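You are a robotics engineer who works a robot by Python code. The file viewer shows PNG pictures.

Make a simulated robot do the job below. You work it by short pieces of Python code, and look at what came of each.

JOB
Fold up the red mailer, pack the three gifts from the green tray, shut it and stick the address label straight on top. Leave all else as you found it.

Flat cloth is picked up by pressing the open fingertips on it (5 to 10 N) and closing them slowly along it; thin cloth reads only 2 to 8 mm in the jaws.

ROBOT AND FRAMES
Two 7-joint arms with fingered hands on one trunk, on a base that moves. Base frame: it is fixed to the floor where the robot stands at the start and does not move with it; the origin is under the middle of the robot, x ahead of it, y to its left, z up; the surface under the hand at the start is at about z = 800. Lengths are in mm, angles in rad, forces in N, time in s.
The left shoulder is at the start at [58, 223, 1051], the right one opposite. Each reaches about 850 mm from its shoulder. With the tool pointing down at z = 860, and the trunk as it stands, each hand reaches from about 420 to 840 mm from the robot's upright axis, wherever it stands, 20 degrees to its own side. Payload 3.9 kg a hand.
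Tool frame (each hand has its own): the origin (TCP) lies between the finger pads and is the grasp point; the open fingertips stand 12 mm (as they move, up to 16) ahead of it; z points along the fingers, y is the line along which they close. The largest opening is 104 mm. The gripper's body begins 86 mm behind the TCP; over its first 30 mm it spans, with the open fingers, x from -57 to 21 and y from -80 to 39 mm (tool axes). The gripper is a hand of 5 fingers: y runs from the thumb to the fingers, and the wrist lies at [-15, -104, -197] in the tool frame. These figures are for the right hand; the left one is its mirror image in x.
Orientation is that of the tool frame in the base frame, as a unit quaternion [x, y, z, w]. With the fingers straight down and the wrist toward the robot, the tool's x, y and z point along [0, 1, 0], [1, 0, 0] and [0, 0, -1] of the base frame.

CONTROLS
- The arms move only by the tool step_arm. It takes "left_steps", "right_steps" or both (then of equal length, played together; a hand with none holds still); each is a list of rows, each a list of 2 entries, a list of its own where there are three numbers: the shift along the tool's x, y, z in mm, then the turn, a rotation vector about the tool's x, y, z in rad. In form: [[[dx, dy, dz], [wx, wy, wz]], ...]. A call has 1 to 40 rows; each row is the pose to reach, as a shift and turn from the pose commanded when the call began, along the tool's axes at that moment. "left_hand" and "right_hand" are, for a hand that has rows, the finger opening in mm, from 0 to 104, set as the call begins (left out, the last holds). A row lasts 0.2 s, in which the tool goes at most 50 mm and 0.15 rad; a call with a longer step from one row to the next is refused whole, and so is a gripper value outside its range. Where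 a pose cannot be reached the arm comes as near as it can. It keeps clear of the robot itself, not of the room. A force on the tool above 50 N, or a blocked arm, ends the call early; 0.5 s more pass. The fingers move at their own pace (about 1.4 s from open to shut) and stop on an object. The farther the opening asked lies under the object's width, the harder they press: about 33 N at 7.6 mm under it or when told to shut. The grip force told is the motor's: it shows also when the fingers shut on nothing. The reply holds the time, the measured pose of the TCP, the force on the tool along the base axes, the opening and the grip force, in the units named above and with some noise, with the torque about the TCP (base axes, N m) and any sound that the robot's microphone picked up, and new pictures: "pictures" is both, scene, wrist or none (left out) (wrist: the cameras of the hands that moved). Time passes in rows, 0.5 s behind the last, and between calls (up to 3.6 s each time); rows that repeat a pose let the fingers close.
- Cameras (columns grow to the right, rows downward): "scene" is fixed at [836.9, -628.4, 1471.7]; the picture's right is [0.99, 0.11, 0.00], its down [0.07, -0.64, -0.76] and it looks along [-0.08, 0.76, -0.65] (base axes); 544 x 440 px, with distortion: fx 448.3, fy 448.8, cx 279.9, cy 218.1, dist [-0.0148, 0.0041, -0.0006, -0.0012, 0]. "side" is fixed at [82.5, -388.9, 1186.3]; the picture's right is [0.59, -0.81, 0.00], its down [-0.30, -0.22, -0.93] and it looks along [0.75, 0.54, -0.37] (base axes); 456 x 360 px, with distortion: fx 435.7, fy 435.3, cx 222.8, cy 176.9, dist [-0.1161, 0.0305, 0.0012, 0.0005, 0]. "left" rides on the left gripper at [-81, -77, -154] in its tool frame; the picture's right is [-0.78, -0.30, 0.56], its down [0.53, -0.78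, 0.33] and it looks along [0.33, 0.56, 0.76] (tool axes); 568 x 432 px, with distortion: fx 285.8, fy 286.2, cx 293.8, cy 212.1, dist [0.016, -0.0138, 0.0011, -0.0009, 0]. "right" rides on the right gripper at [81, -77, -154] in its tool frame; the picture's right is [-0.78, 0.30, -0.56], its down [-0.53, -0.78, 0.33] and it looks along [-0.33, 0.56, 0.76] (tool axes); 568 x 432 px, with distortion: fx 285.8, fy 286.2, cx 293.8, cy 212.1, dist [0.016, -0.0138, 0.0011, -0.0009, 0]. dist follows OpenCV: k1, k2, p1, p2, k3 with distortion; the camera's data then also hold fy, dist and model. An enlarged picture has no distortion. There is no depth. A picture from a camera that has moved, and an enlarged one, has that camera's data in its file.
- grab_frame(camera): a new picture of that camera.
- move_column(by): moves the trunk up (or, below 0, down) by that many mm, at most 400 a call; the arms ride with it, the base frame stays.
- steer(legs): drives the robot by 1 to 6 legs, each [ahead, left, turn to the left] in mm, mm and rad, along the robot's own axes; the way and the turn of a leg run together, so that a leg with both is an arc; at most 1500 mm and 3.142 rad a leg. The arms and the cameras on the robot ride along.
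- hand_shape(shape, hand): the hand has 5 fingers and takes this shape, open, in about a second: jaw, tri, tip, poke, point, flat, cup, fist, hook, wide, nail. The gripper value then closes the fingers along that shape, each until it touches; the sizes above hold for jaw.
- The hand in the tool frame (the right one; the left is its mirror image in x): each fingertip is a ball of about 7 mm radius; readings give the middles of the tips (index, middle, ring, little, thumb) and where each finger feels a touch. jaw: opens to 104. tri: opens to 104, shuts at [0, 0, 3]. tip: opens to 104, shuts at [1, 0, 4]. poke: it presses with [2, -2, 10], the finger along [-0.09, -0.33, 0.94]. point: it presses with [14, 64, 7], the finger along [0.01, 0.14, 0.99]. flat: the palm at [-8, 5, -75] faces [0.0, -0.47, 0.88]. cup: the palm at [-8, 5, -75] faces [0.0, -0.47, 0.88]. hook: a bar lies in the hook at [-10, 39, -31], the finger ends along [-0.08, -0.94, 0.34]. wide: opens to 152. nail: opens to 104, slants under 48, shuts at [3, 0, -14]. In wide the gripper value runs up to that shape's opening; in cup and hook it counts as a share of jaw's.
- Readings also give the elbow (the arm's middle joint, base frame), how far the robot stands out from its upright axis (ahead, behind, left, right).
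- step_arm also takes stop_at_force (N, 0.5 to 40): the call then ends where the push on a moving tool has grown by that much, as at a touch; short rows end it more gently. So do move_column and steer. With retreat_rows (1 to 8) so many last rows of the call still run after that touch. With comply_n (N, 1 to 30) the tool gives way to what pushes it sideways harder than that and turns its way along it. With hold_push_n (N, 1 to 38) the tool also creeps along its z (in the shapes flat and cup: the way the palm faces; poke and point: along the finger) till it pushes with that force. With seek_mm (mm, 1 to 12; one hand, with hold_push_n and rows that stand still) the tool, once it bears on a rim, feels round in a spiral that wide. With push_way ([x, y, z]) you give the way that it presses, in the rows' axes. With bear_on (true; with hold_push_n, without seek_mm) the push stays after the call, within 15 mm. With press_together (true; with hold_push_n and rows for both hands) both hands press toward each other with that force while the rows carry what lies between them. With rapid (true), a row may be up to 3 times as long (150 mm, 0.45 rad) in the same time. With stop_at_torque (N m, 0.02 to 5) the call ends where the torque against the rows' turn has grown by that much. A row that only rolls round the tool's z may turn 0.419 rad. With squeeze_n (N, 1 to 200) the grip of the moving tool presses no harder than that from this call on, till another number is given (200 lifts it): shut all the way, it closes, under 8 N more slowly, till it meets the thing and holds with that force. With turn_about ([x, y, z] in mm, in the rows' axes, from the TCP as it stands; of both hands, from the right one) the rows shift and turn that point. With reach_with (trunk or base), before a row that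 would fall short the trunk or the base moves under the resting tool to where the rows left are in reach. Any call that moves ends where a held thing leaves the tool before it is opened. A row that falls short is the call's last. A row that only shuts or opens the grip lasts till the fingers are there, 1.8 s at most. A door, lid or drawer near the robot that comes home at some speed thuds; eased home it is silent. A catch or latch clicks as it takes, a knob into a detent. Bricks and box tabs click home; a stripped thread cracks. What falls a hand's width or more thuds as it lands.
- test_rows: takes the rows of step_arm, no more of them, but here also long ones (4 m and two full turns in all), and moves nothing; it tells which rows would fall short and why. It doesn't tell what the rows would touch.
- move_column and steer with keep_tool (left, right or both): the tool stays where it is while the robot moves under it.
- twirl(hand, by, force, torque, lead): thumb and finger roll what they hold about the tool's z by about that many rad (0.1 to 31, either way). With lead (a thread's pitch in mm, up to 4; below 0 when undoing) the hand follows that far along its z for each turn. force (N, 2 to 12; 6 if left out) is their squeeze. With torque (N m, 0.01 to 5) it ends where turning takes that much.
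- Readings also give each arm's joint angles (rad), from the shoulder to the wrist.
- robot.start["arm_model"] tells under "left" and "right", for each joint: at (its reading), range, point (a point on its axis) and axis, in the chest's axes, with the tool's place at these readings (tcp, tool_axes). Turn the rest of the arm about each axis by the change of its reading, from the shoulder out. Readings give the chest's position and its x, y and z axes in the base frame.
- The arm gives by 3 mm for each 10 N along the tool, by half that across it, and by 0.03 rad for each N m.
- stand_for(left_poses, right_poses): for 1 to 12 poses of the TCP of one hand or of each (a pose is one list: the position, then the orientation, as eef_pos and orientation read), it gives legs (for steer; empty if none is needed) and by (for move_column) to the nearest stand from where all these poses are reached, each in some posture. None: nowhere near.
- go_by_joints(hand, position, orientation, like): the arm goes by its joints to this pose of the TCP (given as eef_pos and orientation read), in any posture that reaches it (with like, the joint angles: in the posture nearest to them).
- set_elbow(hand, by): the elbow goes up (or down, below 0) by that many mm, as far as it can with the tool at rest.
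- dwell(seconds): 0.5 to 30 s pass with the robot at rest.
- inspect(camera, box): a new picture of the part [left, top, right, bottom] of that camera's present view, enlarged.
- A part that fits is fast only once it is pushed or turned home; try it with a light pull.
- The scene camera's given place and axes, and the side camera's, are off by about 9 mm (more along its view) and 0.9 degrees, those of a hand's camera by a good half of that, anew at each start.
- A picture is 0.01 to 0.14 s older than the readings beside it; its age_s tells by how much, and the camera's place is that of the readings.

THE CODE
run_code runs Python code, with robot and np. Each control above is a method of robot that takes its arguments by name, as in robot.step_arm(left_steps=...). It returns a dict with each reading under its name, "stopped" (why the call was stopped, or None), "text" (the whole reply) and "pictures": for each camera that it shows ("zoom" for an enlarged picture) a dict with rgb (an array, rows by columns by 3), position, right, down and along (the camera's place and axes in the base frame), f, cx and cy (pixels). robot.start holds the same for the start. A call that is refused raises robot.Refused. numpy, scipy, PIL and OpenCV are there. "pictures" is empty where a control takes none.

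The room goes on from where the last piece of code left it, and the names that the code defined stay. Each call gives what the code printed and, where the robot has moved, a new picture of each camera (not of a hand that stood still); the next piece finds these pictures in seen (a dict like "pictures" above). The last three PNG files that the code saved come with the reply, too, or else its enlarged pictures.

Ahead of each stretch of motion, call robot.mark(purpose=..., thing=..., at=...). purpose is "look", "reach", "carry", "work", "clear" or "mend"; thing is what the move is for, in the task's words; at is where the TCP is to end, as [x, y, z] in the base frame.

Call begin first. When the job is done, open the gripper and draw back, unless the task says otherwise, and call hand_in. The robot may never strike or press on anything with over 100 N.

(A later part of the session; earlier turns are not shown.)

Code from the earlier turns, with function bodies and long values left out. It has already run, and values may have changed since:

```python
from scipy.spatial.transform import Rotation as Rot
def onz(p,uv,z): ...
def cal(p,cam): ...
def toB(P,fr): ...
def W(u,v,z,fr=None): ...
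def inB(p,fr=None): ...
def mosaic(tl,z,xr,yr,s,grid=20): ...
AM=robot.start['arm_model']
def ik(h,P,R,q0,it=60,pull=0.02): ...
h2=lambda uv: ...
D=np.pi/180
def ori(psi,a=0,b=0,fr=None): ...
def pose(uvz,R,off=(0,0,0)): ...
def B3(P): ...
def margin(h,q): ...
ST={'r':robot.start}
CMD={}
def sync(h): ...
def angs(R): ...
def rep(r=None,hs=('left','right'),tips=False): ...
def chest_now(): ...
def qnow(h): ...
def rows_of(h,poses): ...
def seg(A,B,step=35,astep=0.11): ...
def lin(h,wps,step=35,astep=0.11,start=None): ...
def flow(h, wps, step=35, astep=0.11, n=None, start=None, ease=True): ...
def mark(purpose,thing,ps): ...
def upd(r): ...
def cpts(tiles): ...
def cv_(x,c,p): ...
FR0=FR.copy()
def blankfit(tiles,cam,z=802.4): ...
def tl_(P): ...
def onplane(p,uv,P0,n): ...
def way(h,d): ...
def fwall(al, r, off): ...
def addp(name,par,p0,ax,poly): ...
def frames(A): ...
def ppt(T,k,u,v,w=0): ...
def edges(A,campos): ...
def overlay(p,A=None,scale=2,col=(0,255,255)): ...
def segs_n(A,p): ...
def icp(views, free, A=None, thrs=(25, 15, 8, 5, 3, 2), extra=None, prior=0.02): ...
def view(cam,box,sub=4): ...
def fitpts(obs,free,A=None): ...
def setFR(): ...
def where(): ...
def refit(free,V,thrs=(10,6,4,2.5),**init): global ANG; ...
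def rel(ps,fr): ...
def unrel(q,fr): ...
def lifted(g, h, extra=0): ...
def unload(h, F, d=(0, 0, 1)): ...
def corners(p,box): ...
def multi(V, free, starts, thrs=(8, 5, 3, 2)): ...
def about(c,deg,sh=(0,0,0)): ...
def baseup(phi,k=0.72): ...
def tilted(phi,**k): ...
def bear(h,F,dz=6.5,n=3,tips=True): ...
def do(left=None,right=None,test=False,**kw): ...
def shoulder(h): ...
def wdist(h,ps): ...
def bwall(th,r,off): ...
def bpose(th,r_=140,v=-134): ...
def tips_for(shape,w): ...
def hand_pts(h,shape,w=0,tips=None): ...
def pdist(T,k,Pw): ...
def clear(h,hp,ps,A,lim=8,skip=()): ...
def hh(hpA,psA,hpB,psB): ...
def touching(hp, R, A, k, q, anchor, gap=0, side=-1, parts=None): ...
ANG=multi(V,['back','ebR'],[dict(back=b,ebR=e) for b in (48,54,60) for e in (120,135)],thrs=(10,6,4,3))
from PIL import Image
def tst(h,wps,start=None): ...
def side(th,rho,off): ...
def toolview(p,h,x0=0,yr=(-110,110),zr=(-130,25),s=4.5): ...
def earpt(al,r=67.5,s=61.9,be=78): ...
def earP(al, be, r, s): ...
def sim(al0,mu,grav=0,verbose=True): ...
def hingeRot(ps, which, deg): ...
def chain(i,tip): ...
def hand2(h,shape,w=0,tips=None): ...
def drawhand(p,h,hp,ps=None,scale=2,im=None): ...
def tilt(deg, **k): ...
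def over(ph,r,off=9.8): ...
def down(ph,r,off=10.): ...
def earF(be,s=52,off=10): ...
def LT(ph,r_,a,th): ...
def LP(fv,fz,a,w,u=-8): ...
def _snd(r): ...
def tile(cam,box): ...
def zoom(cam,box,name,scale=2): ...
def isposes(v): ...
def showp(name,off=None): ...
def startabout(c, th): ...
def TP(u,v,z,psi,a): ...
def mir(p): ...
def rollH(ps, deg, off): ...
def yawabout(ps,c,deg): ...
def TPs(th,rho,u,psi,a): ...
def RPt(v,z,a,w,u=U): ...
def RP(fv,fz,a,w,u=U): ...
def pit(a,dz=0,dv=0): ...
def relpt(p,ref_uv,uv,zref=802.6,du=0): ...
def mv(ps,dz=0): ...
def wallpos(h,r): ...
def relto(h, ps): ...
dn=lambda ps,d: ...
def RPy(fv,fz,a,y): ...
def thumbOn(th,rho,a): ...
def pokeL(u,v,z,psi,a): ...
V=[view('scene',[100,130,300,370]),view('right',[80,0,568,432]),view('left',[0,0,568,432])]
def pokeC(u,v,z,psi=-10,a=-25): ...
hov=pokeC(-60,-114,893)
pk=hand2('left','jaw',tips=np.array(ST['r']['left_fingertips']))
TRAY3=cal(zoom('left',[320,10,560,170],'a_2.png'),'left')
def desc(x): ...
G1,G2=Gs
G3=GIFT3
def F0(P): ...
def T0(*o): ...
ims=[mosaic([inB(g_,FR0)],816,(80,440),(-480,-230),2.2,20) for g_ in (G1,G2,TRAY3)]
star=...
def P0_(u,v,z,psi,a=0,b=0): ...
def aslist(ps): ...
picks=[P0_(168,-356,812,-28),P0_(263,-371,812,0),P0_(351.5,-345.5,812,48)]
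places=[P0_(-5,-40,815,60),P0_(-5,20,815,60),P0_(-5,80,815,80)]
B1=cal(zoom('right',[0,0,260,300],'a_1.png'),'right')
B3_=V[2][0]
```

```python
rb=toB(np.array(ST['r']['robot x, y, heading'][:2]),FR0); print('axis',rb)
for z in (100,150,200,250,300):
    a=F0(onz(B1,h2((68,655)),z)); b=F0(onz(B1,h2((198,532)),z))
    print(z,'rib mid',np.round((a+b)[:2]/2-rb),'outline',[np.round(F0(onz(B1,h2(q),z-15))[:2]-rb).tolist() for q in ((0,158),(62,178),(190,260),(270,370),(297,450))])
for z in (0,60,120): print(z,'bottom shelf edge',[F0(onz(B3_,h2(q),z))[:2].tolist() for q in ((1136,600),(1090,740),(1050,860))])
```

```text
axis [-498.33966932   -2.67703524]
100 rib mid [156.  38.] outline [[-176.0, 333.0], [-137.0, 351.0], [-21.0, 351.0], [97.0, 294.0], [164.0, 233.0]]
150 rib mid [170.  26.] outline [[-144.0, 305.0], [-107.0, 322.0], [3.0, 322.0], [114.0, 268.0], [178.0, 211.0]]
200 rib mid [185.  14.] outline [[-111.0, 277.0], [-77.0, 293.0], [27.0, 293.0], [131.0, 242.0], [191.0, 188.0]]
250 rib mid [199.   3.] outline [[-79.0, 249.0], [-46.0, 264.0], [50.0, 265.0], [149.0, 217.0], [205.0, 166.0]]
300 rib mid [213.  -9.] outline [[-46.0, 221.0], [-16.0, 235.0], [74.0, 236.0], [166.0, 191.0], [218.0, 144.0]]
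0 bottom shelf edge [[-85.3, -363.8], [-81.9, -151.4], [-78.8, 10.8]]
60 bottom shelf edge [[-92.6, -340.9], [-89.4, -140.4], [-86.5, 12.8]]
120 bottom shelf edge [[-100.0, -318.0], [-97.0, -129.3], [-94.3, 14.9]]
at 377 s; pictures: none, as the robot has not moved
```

```python
def chestAt(u0,v0,th,dz):  # dz from the start height, FR0 stance
    f=dz/112; x=20-37*f; z=1055.5+dz; pit=0.169-0.127*f
    Rw=Rot.from_euler('z',FR0[2]+th*D); return W(u0,v0,z,FR0)+Rw.apply([x,0,0]),Rw*Rot.from_euler('y',pit)
print(np.round(AM['right']['range'],2))
seq=[pose((0,-52,900),(90,0)),P0_(351.5,-345.5,850,48),P0_(351.5,-345.5,815,48),pose((0,-52,815),(90,0)),P0_(263,-371,815,5),pose((-15,6,815),(15,0)),pose((-15,6,900),(15,0)),P0_(168,-356,815,-28),pose((5,66,815),(15,0)),pose((5,66,900),(15,0))]
out=[]
q00=np.array(ST['r']['right_joint angles'])
for u0 in (-435,-460):
  for v0 in (-80,-160,-240):
    for th in (10,20,30):
      for dz in (0,-80):
        ch=chestAt(u0,v0,th,dz); sh=ch[0]+ch[1].apply(AM['right']['point'][1])
        ds=[np.linalg.norm(p[0]+p[1].apply([-15,-104,-197])-sh) for p in seq]
        if max(ds)>632 or min(ds)<250: continue
        q=q00; ms=[]; es=[]
        for p in seq:
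            q,ep,er,pts=ik('right',ch[1].inv().apply(p[0]-ch[0]),(ch[1].inv()*p[1]).as_matrix(),q,it=40); ms.append(margin('right',q)); es.append(ep+er*300)
        out.append((u0,v0,th,dz,round(max(ds)),round(min(ds)),round(min(ms),2),round(max(es),1)))
for o in out: print(o)
```

```text
[[-1.15  2.97]
 [-0.4   2.57]
 [-2.57  2.57]
 [ 0.03  2.51]
 [-2.86  2.86]
 [-2.01  2.01]
 [-3.    3.  ]]
(-435, -80, 10, -80, 630, 342, np.float64(0.21), np.float64(0.0))
(-435, -80, 20, 0, 621, 323, np.float64(0.26), np.float64(0.0))
(-435, -80, 20, -80, 604, 304, np.float64(0.24), np.float64(0.0))
(-435, -80, 30, 0, 598, 285, np.float64(0.18), np.float64(0.0))
(-435, -80, 30, -80, 586, 264, np.float64(0.1), np.float64(0.0))
(-435, -160, 10, -80, 617, 389, np.float64(0.25), np.float64(0.0))
(-435, -160, 20, 0, 605, 377, np.float64(0.29), np.float64(0.0))
(-435, -160, 20, -80, 587, 353, np.float64(0.33), np.float64(0.0))
(-435, -160, 30, 0, 578, 345, np.float64(0.28), np.float64(0.0))
(-435, -160, 30, -80, 564, 321, np.float64(0.29), np.float64(0.0))
(-435, -240, 10, -80, 613, 406, np.float64(0.03), np.float64(38.8))
(-435, -240, 20, 0, 599, 392, np.float64(0.22), np.float64(0.0))
(-435, -240, 20, -80, 580, 367, np.float64(0.22), np.float64(0.0))
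(-435, -240, 30, 0, 569, 355, np.float64(0.27), np.float64(0.0))
(-435, -240, 30, -80, 552, 332, np.float64(0.21), np.float64(0.0))
(-460, -80, 20, -80, 628, 318, np.float64(0.3), np.float64(0.0))
(-460, -80, 30, 0, 622, 300, np.float64(0.23), np.float64(0.0))
(-460, -80, 30, -80, 609, 277, np.float64(0.15), np.float64(0.0))
(-460, -160, 20, 0, 630, 402, np.float64(0.25), np.float64(0.0))
(-460, -160, 20, -80, 611, 378, np.float64(0.36), np.float64(0.0))
(-460, -160, 30, 0, 603, 365, np.float64(0.24), np.float64(0.0))
(-460, -160, 30, -80, 588, 341, np.float64(0.32), np.float64(0.0))
(-460, -240, 20, 0, 624, 416, np.float64(0.23), np.float64(0.0))
(-460, -240, 20, -80, 604, 391, np.float64(0.24), np.float64(0.0))
(-460, -240, 30, 0, 594, 379, np.float64(0.29), np.float64(0.0))
(-460, -240, 30, -80, 577, 356, np.float64(0.25), np.float64(0.0))
at 377 s; pictures: none, as the robot has not moved
```

```python
r=do(left=[dn(hov,d) for d in (19.5,22,22,22)],quiet=True); rep(hs=['left'],tips=True)
parkL=P0_(-68,327,1010,-20); parkR=P0_(-18,-393,1005,26)
Lr=flow('left',[pokeC(-62,-112,905),pokeC(-85,-40,950,-15,-20),P0_(-90,150,995,-20,-8),parkL],step=40)
Rr_=[CMD['right']]+flow('right',[pose((-11,-118,846),(90,0)),pose((-11,-118,870),(90,0))],n=3)
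Rr_+=flow('right',[pose((-13,-125,905),(88,0)),pose((-22,-240,965),(62,0)),parkR],step=40,start=Rr_[-1],ease=True)
n=max(len(Lr),len(Rr_)); hp34=hand2('right','jaw',34)
for i in range(n):
    a_=Lr[min(i,len(Lr)-1)]; b_=Rr_[min(i,len(Rr_)-1)]
    print(np.round(B3(a_[0])),np.round(B3(b_[0])),hh(pk,a_,hp34,b_),clear('right',hp34,b_,ANG,lim=5),clear('left',pk,a_,ANG,lim=5))
do(left=Lr,right=Rr_,test=True)
```

```text
l t 378.2 tcp [ -62.7 -110.7  886.5] ang [-10.1 -26.6  -0.2] F [-2.6  1.6 21.2] w 0.0 g 0.0 q [0.59, 0.09, -1.16, 1.97, -0.39, -1.5, 0.99]
   tips [[-58.7, -113.8, 884.4], [-85.7, -97.2, 926.2], [-88.5, -81.2, 933.6], [-90.5, -68.2, 936.8], [-84.8, -112.4, 921.2]]
   > left_mean force: [-1.47, 2.69, 21.34]
   > left_touch: [[-0.9, 5.2, 10.6], -, -, -, -]
   > right_mean force: [1.22, -1.52, 0.07]
   > right_touch: [[6.1, 15.1, 4.1], [-10.8, 15.9, 3.0], [-27.0, 14.4, 0.4], -, [-0.1, 5.5, 0.0]]
   > left joints allow a turn about the tool's z of: [4.712, -0.524]
[ -63. -111.  893.] [ -12. -127.  833.] index-palm 8 ['innR-middle 3(-1,-251,out)'] ['strR-index 5(-56,-206,out)', 'innR-index 5(-56,-189,out)']
[-70. -97. 925.] [ -11. -119.  843.] index-palm 17 [] []
[-82. -65. 942.] [ -11. -118.  857.] index-palm 36 [] []
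[-87. -31. 956.] [ -11. -118.  870.] index-index 59 [] []
[-88.   5. 968.] [ -12. -120.  888.] index-index 86 [] []
[-88.  42. 979.] [ -14. -132.  916.] index-index 122 [] []
[-89.  79. 987.] [ -17. -154.  933.] index-index 174 [] []
[-89. 116. 994.] [ -19. -182.  946.] index-index 234 [] []
[-88. 154. 998.] [ -21. -213.  956.] index-index 300 [] []
[ -85.  191. 1003.] [ -22. -242.  966.] index-index 366 [] []
[ -81.  229. 1007.] [ -22. -270.  974.] cam-cam 425 [] []
[ -75.  266. 1009.] [ -21. -298.  983.] cam-cam 475 [] []
[ -70.  292. 1010.] [ -19. -326.  990.] cam-cam 516 [] []
[ -68.  303. 1010.] [ -17. -356.  996.] cam-cam 544 [] []
[ -68.  303. 1010.] [ -15. -386. 1002.] cam-cam 562 [] []
[ -68.  303. 1010.] [ -12. -407. 1004.] cam-cam 575 [] []
[ -68.  303. 1010.] [ -11. -416. 1005.] cam-cam 581 [] []
17 rows: every row is in reach
left fingertips at the last pose, as now bent (base frame): [[666.0, 273.0, 1006.0], [667.0, 285.0, 1057.0], [674.0, 300.0, 1065.0], [679.0, 311.0, 1071.0], [660.0, 272.0, 1051.0]]
right fingertips at the last pose, as now bent (base frame): [[547.0, -424.0, 999.0], [551.0, -440.0, 1000.0], [554.0, -456.0, 1004.0], [561.0, -470.0, 1015.0], [527.0, -434.0, 1001.0]]
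at 378 s; pictures: scene, side
```

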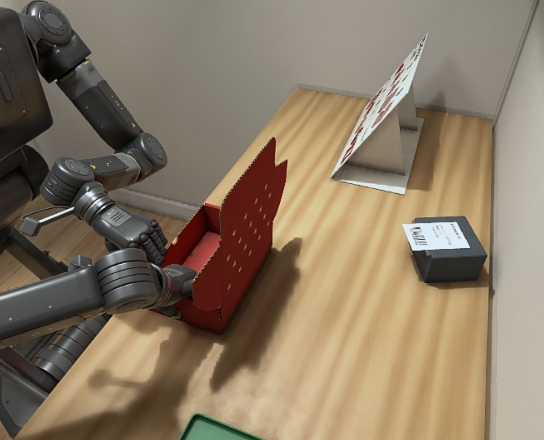

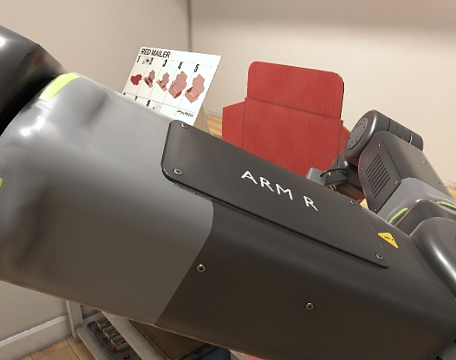

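```python
Rr_=[CMD['right']]+Rr_
mark('clear','red mailer',parkR)
r=do(left=Lr,right=Rr_,right_hand=40,quiet=True); rep()
V=[view('scene',[100,120,320,360]),view('side',[130,40,420,320]),view('left',[100,0,568,300]),view('right',[150,0,500,250])]
refit(['x','y','th','front','back'],V,thrs=(5,3,2),strR=90,innR=90)
z1=zoom('side',[130,150,330,310],'a_1.png'); z2=zoom('scene',[130,170,290,345],'a_2.png')
```

```text
l t 383.2 tcp [ -69.4  304.  1010. ] ang [-19.5  -0.3   0.3] F [ 0.6  0.6 -0.6] w 0.0 g 0.0 q [0.55, 0.95, -0.02, 2.09, 1.15, -1.66, 0.17]
r t 383.2 tcp [  -9.5 -414.2 1003. ] ang [26.8  0.   0. ] F [-0.   0.4 -0.2] w 42.1 g 0.1 q [1.09, 1.32, -0.84, 1.74, 1.54, -1.17, -0.1]
   > left joints allow a turn about the tool's z of: [3.316, -2.793]
   > right joints allow a turn about the tool's z of: [3.316, -2.618]
Traceback (most recent call last):
  File "code191", line 5, in <module>
    V=[view('scene',[100,120,320,360]),view('side',[130,40,420,320]),view('left',[100,0,568,300]),view('right',[150,0,500,250])]
                                       ~~~~^^^^^^^^^^^^^^^^^^^^^^^^^
  File "code31", line 72, in view
    p=tile(cam,box); return cal(p,cam),cpts([p])[::sub]
                                       ~~~~^^^^^
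  File "code18", line 15, in cpts
    return np.vstack(L)
           ~~~~~~~~~^^^
ValueError: need at least one array to concatenate
at 383 s; pictures: scene, right, left, side, 841_zoom.png, 842_zoom.png
```

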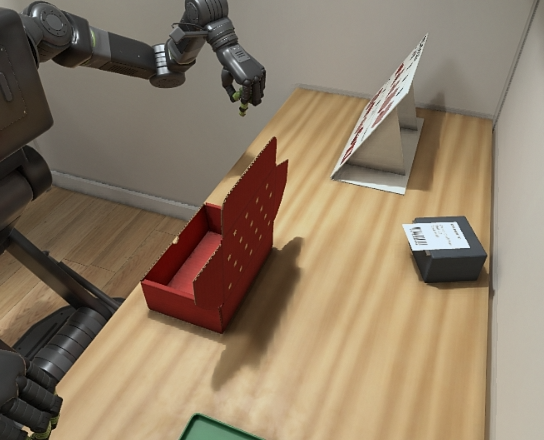

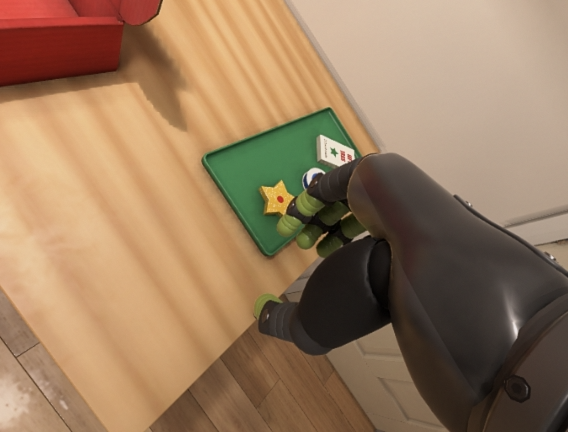

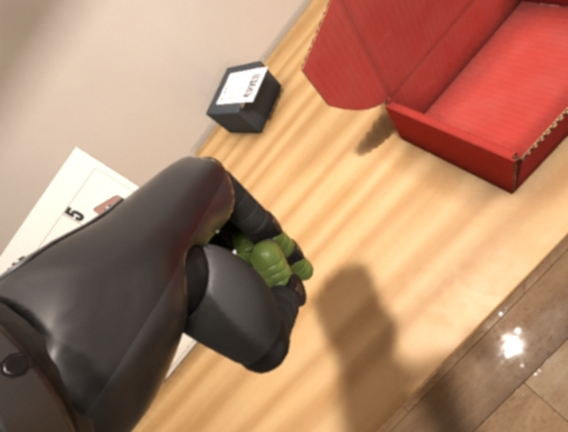

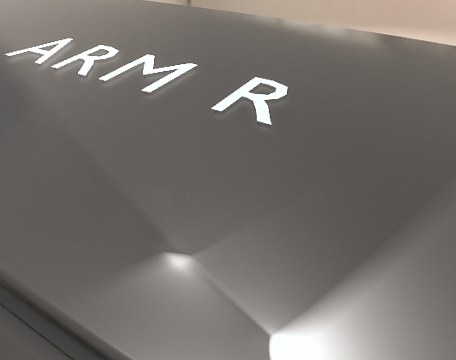

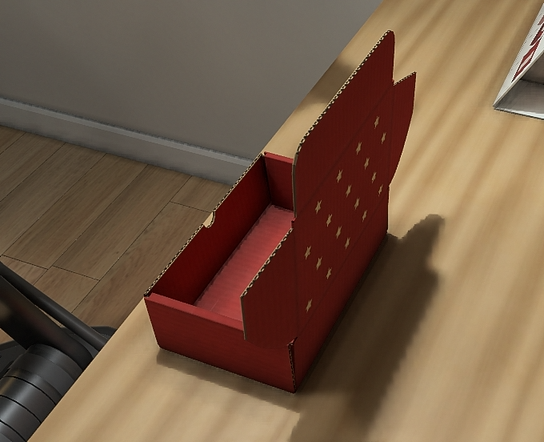

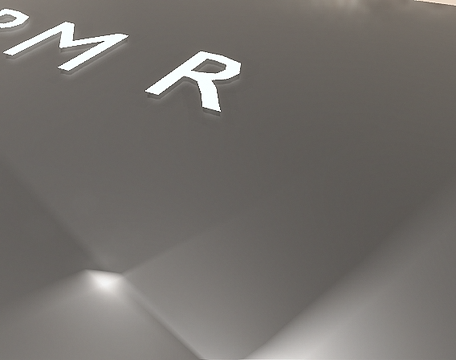

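```python
V=[view('scene',[100,120,320,360]),view('left',[290,0,568,220]),view('right',[0,0,200,120])]
refit(['x','y','th','front','back'],V,thrs=(5,3,2),strR=90,innR=90)
LAB4=cal(zoom('left',[195,50,295,140],'a_1.png'),'left')
GIFT4=cal(zoom('right',[190,90,380,260],'a_2.png'),'right')
Image.fromarray(overlay(V[1][0])).save('a_3.png')
```

```text
fit: {'x': 648.6, 'y': -33.3, 'th': -16.2, 'front': 85.3, 'back': 87.8} pts [99, 274, 214] rms 0.95
blank in start frame [-3.5 25. ] turn -1.3
at 383 s; pictures: a_1.png, a_2.png, a_3.png
```

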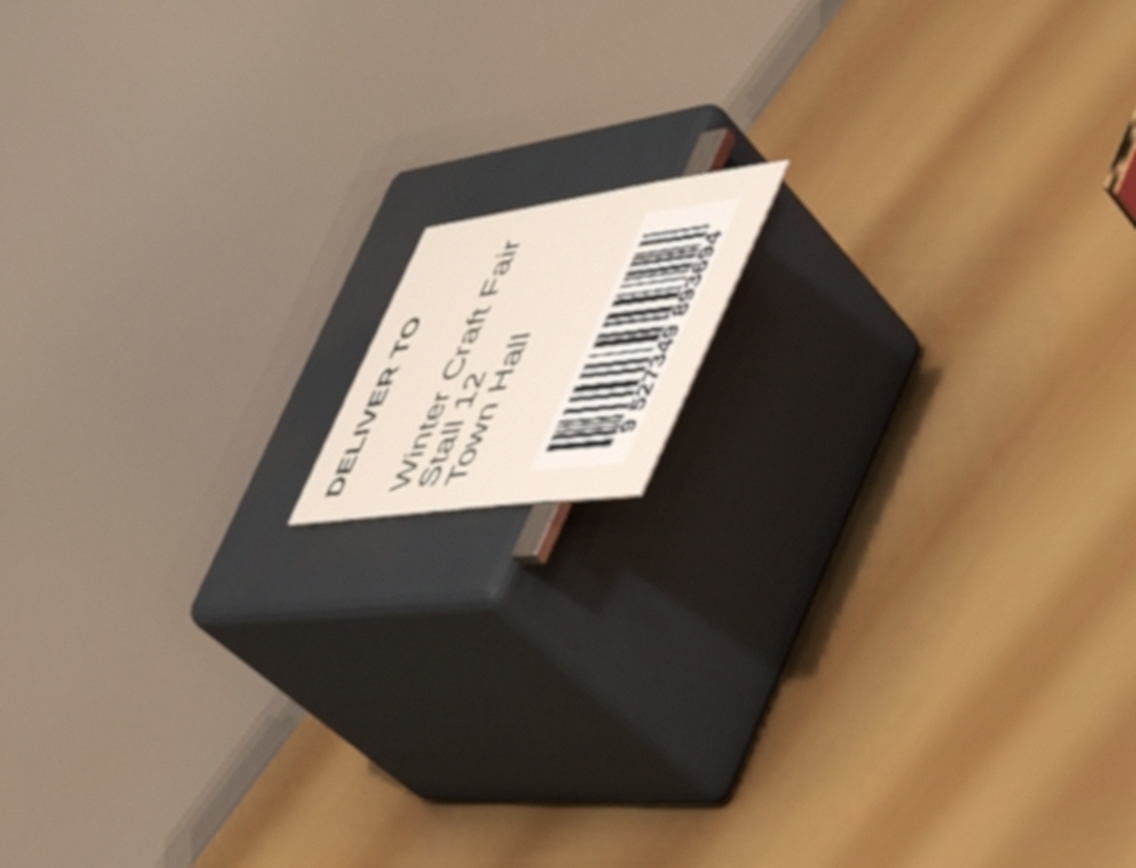

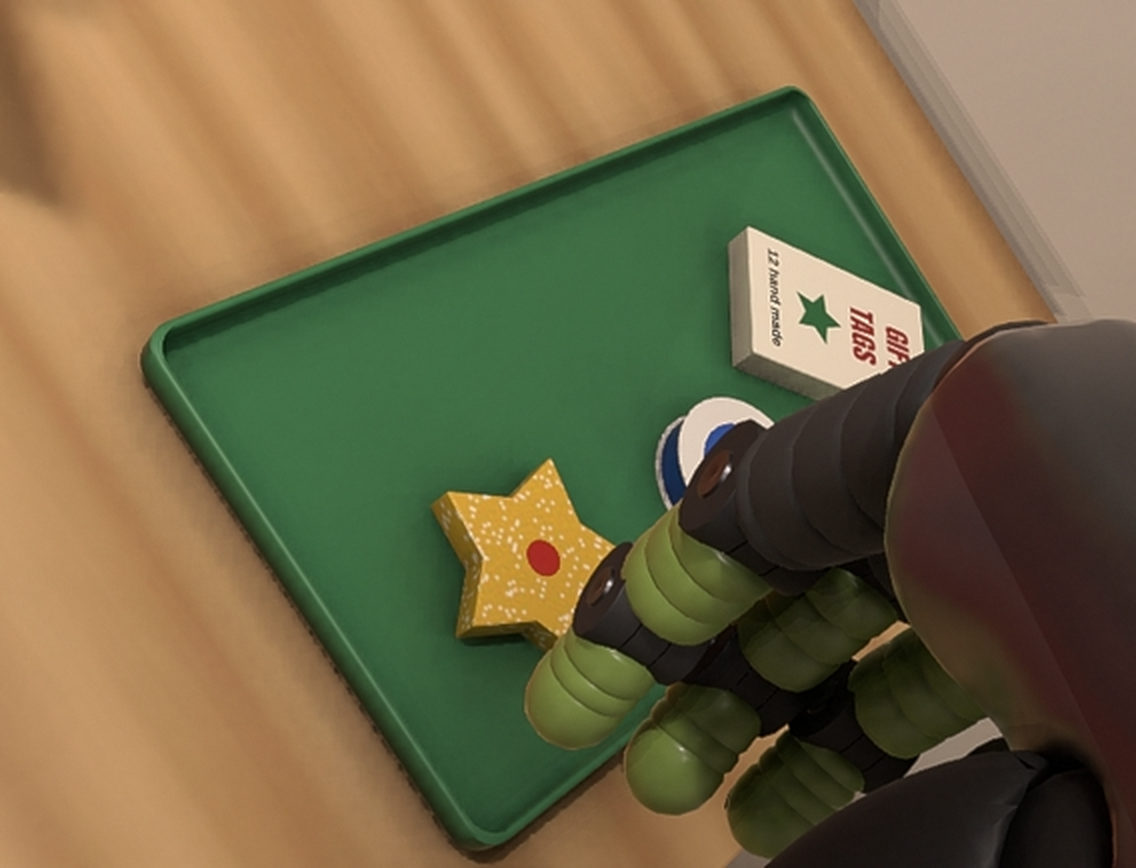

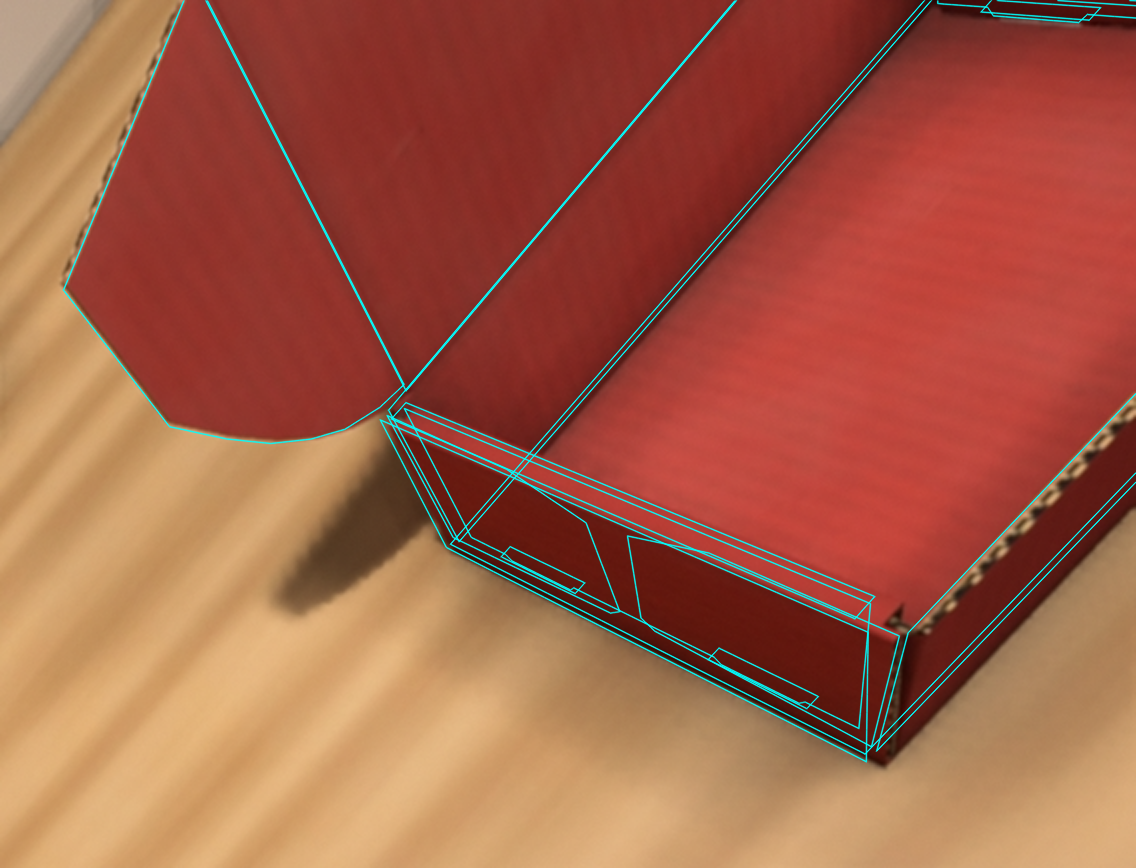

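```python
z1=zoom('left',[510,0,568,40],'a_1.png')
upd(robot.hand_shape(shape='tri',hand='right'))
tagP=P0_(351.5,-345.5,812,48)
mark('reach','gift tags box',tagP)
r=upd(robot.move_column(by=-112)); sync('left'); sync('right'); rep(); print(r['chest position'],r['chest axes'])
def leg_to(u,v,th):
    r=ST['r']; x,y,h=r['robot x, y, heading']; d=W(u,v,0,FR0)[:2]-[x,y]; dth=FR0[2]+th*D-h
    R_=Rot.from_euler('z',-(h+dth/2)).apply([d[0],d[1],0])[:2]/np.sinc(dth/2/np.pi)
    return [float(R_[0]),float(R_[1]),float(dth)]
leg=leg_to(-442,-140,22); print(leg)
```

```text
l t 386.0 tcp [-69.9 300.9 899. ] ang [-19.   -0.2   0.3] F [-0.3  0.2  0. ] w 0.0 g 0.1 q [0.56, 1.2, -0.01, 2.2, 1.31, -1.47, 0.28]
r t 386.0 tcp [  -4.1 -418.2  892. ] ang [27.5 -0.1 -0.1] F [ 0.1 -1.  -0.3] w 101.7 g 0.0 q [0.85, 1.38, -0.44, 1.87, 1.54, -1.21, -0.07]
[182.5, 64.6, 1054.7] [[0.9529, -0.2522, -0.1685], [0.2559, 0.9667, 0.0002], [0.1628, -0.0433, 0.9857]]
[29.14111718625951, -146.46685761288444, 0.38207761781897687]
at 386 s; pictures: scene, right, left, side, a_1.png
```

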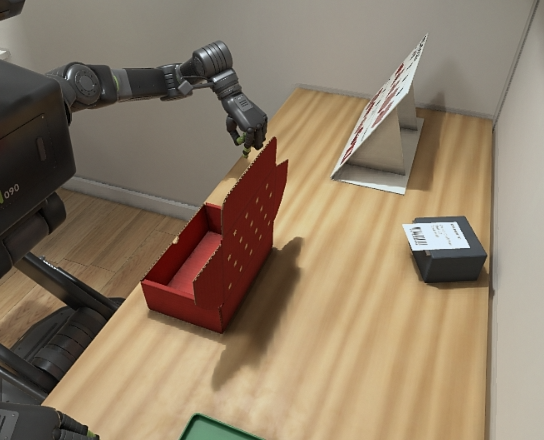

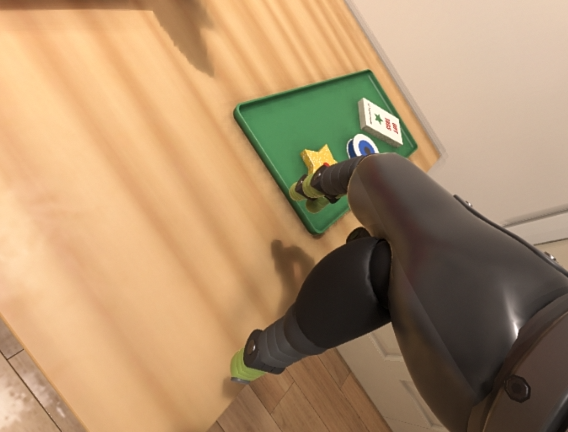

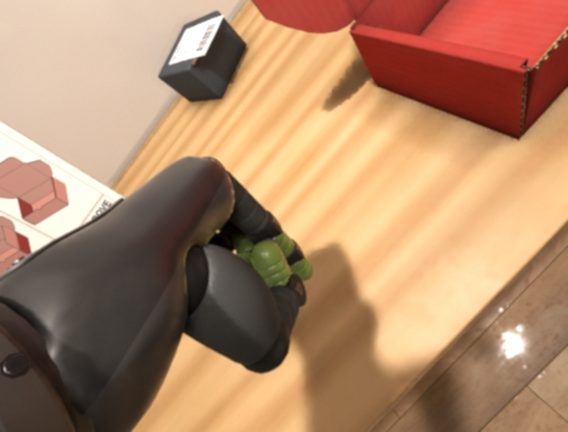

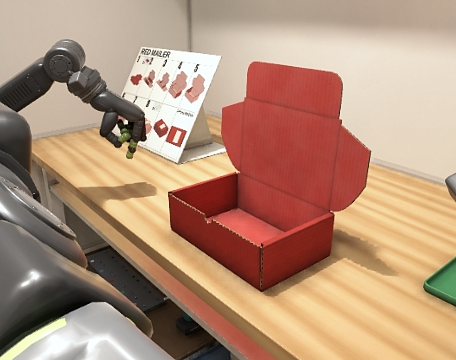

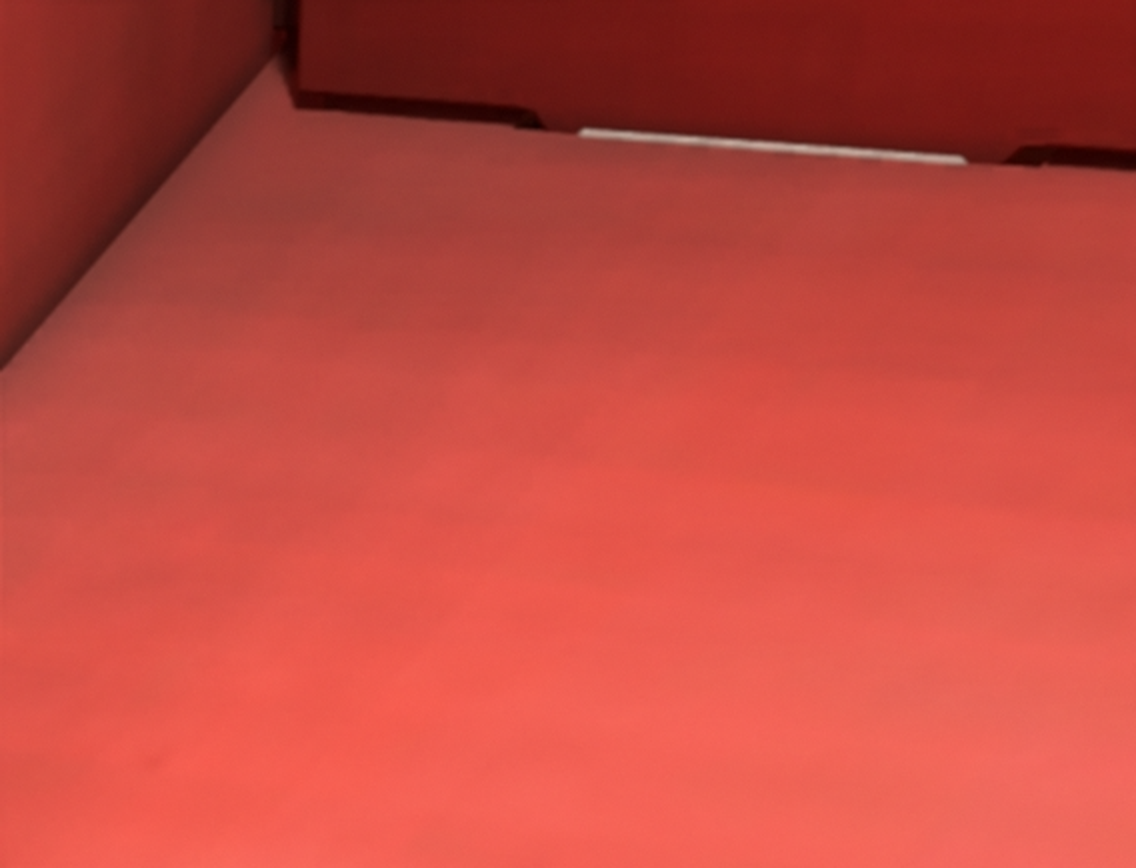

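```python
SIDE5=cal(zoom('side',[150,50,390,300],'a_1.png'),'side'); SCENE5=cal(zoom('scene',[125,125,305,345],'a_2.png'),'scene')
GIFT5=cal(tile('right',[280,80,430,190]),'right'); LAB5=cal(tile('left',[150,0,260,110]),'left'); LEFT5=cal(tile('left',[240,0,568,150]),'left')
r=upd(robot.steer(legs=[leg])); sync('left'); sync('right'); rep()
x,y,h=r['robot x, y, heading']; print('stand',toB(np.array([x,y]),FR0),(h-FR0[2])/D, r['stands out'])
GIFT6=cal(zoom('right',[220,40,480,260],'a_3.png'),'right')
```

```text
l t 388.0 tcp [-167.7  296.4  897.8] ang [ 3.3 -0.   0.4] F [-0.6 -0.4 -0.1] w 0.0 g 0.0 q [0.56, 1.2, -0.01, 2.2, 1.31, -1.47, 0.28]
r t 388.0 tcp [ 164.4 -343.9  890.8] ang [49.6 -0.   0.2] F [-0.4 -0.8 -0.6] w 101.7 g 0.1 q [0.85, 1.38, -0.44, 1.87, 1.55, -1.21, -0.07]
stand [-440.88516288 -142.28118879] 21.995552826557613 [557.0, 425.0, 606.0, 612.0]
at 388 s; pictures: scene, right, left, side, a_1.png, a_2.png, a_3.png
```

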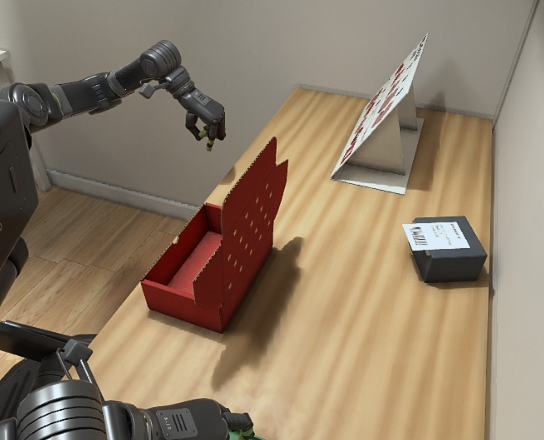

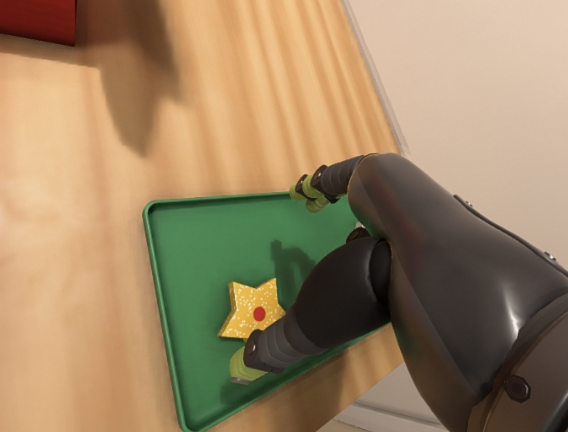

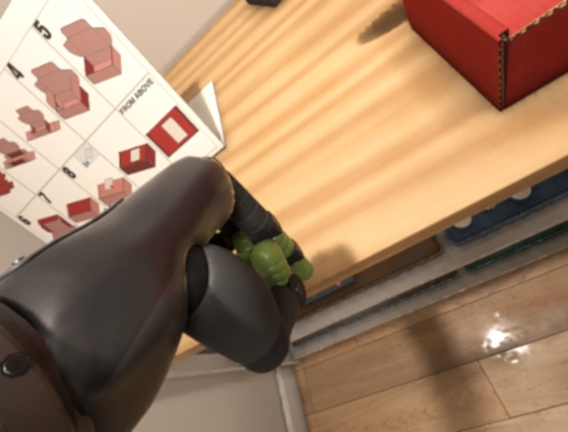

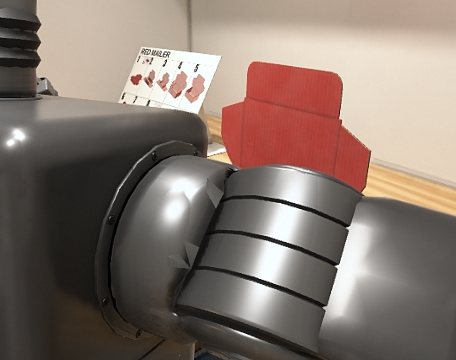

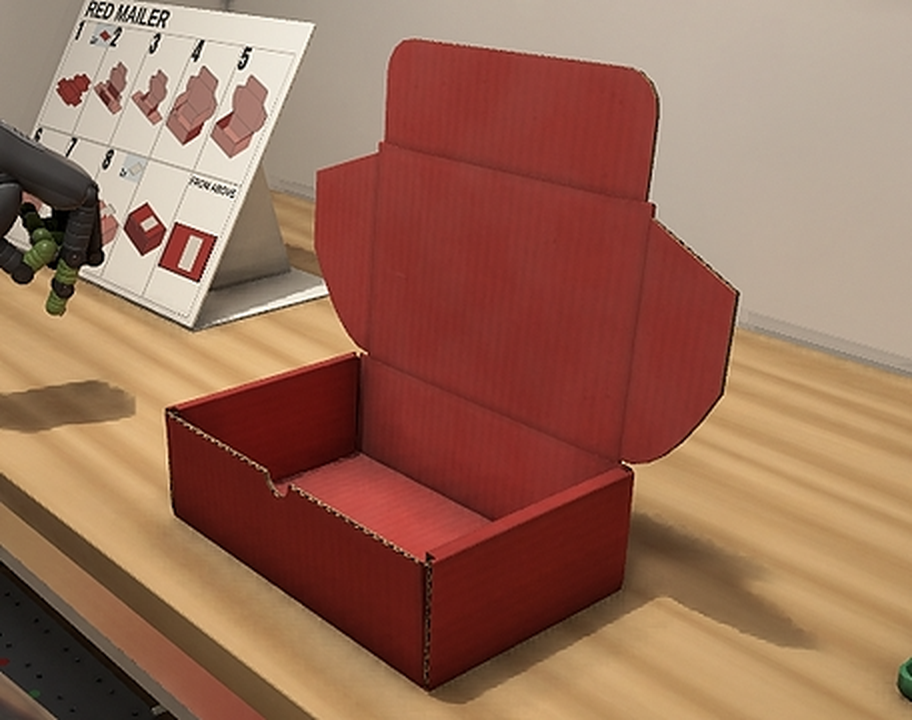

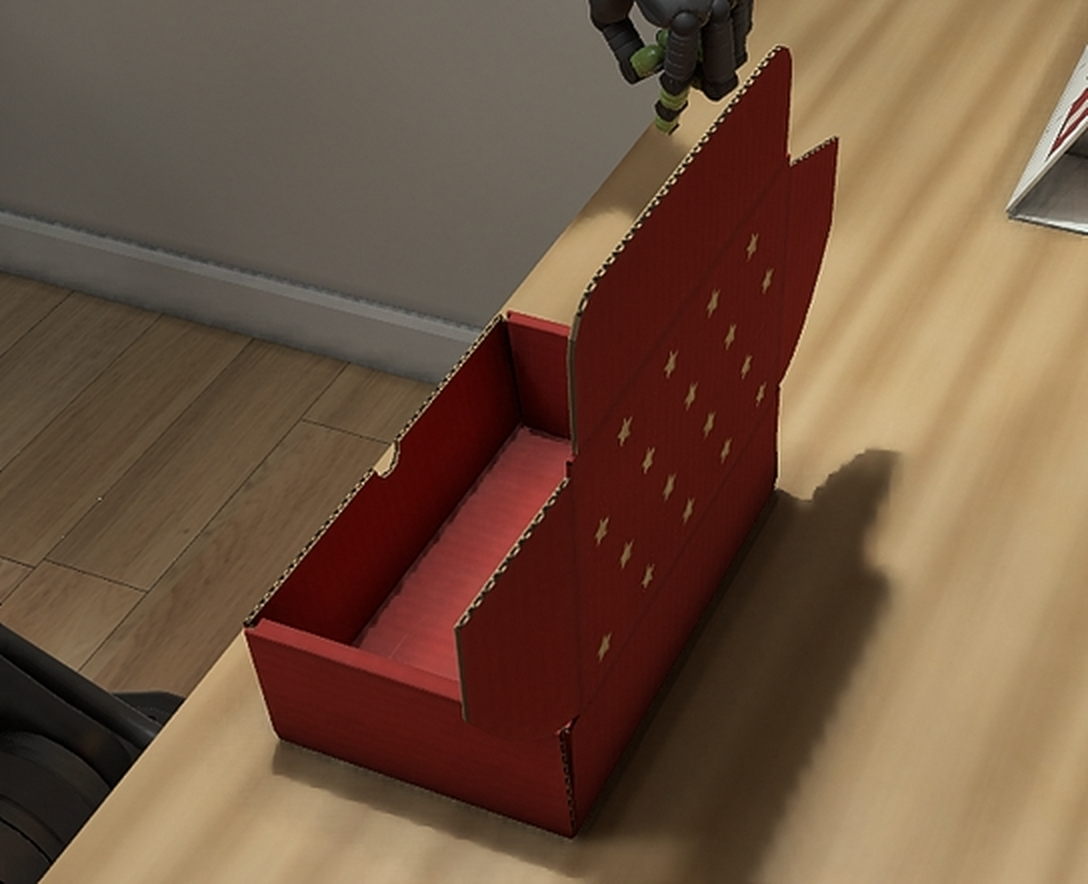

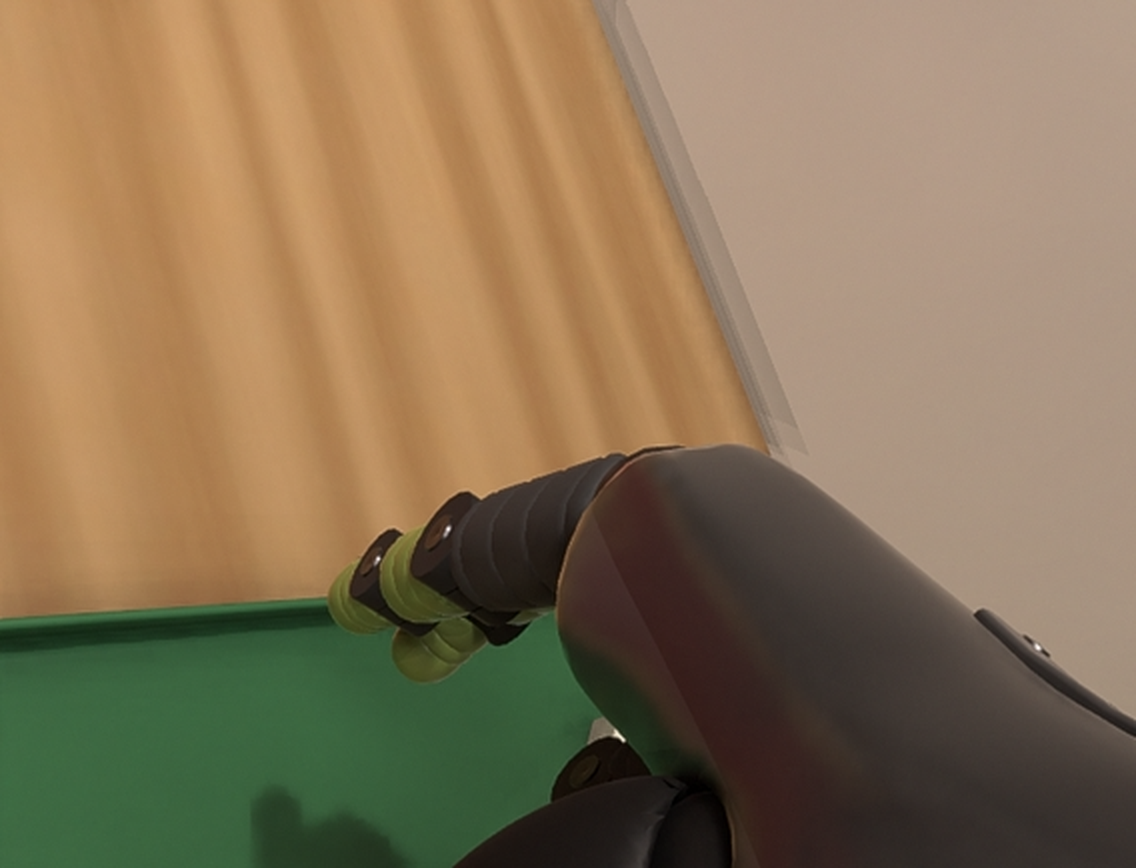

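```python
pr=cal(tile('right',[200,260,320,360]),'right'); im=pr['rgb'].astype(int); m=(im[...,0]>130)&(im[...,1]<70)&(im[...,2]<70); ys,xs=np.nonzero(m); print('star dot now',F0(onz(pr,(xs.mean(),ys.mean()),815)))
hovT=P0_(351.5,-345.5,846,48)
rows=flow('right',[P0_(320,-338,872,48),hovT],step=38)
print(wdist('right',P0_(351.5,-345.5,816,48)))
mark('reach','gift tags box',P0_(351.5,-345.5,816.5,48))
r=do(right=rows,right_hand=76,squeeze_n=12,quiet=True); rep(hs=['right']); print(r['right_fingertips'])
GT=cal(zoom('right',[200,180,400,380],'a_1.png'),'right')
im=mosaic([inB(GT,FR0)],816,(280,420),(-420,-270),5,10); Image.fromarray(im).save('a_2.png')
```

```text
star dot now [ 165.3 -354.9  815. ]
607
r t 390.8 tcp [ 362.1 -364.5  846.7] ang [49.2 -0.1 -0.1] F [0.9 1.  0. ] w 77.2 g 0.0 q [1.38, 0.8, -0.58, 0.74, 1.28, -1.34, -0.73]
   > right joints allow a turn about the tool's z of: [2.269, -0.175]
[[8.0, 44.7, 4.4], [-9.1, 45.6, 3.4], [-24.6, -7.2, -55.7], [-35.7, -8.4, -62.0], [0.5, -45.9, 2.3]]
at 391 s; pictures: scene, right, side, a_1.png, a_2.png
```

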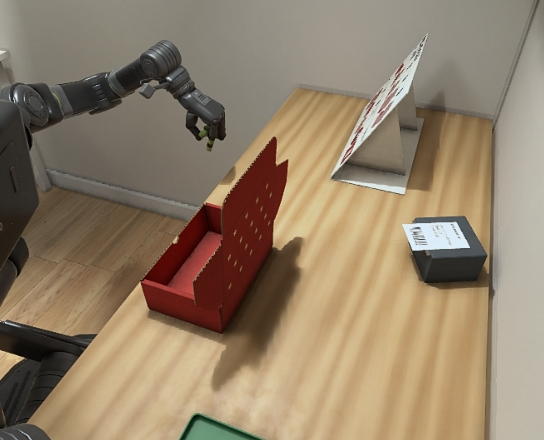

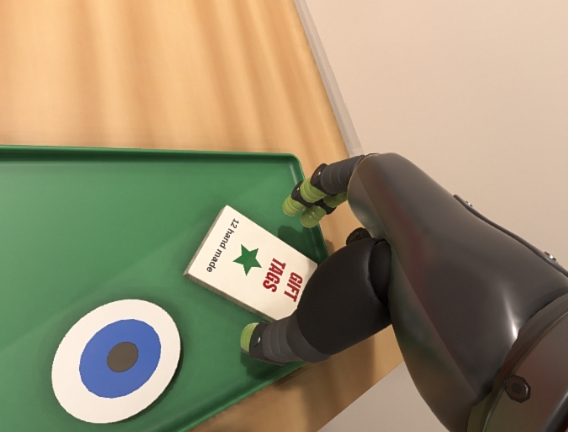

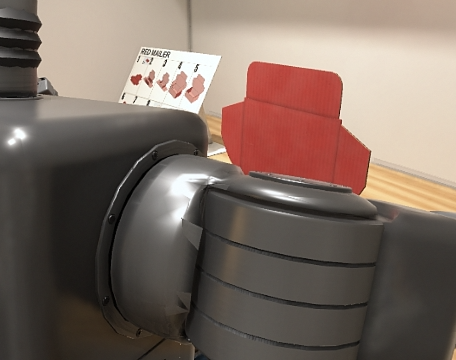

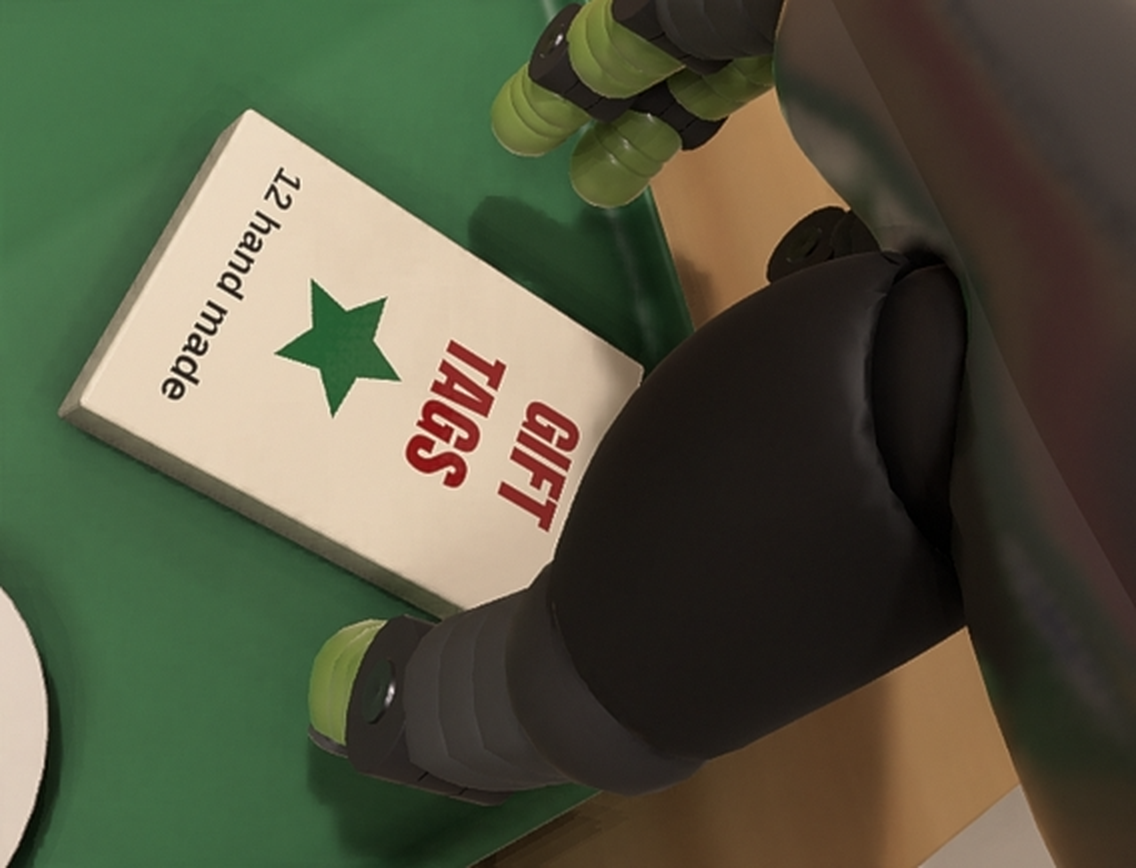

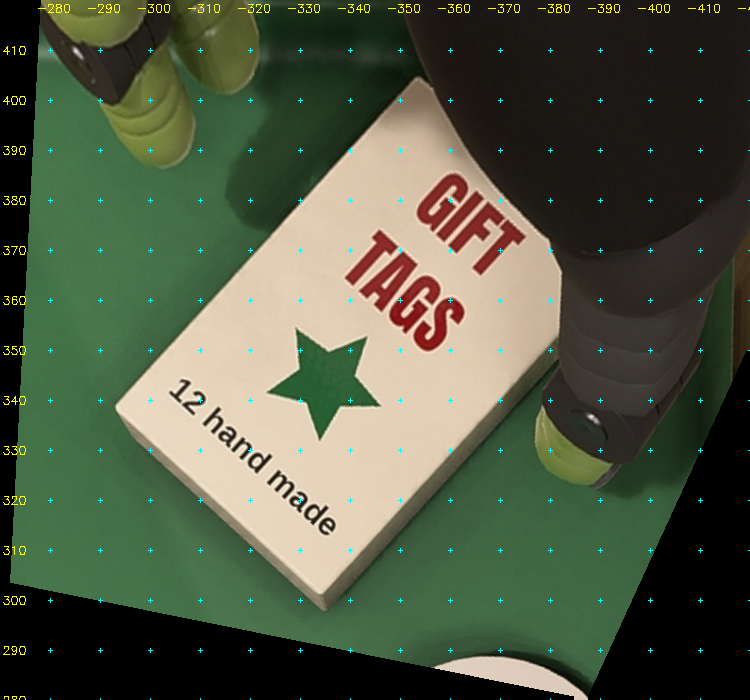

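```python
from PIL import Image
a=robot.grab_frame(camera='scene')['pictures']['scene']
b=robot.grab_frame(camera='right')['pictures']['right']
Image.fromarray(a['rgb']).resize((1088,880),Image.LANCZOS).save('a.png')
Image.fromarray(b['rgb']).resize((1136,864),Image.LANCZOS).save('b.png')
import dis
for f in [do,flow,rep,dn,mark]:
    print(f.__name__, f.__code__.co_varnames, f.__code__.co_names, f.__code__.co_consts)
```

```text
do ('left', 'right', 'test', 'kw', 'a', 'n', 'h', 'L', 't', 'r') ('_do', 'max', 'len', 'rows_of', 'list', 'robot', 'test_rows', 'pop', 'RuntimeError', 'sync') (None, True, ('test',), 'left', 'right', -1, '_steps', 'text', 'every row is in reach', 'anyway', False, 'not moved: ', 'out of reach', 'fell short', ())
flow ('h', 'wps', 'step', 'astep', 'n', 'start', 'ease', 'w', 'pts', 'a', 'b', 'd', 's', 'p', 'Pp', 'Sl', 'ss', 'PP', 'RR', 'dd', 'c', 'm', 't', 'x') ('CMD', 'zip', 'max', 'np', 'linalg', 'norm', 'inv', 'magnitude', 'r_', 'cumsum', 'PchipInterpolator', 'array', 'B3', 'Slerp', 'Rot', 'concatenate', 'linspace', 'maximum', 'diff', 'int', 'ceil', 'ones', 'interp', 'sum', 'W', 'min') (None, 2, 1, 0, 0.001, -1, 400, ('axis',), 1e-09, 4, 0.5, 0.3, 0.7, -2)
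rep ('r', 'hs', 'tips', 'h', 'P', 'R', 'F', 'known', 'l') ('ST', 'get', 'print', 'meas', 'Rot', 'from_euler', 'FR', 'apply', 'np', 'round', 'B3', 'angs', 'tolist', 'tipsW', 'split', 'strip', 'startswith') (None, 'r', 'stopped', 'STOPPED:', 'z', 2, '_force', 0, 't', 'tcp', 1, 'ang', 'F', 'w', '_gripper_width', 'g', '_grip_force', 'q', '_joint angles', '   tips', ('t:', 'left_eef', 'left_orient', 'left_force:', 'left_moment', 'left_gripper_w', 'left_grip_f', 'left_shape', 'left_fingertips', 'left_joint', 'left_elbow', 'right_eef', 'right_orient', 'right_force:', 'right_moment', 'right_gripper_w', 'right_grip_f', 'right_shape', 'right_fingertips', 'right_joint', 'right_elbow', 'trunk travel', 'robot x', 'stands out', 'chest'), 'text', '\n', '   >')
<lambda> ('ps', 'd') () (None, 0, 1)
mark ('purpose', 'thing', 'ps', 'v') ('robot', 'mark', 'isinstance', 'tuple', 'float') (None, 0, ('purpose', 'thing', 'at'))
at 391 s; pictures: a.png, b.png
```

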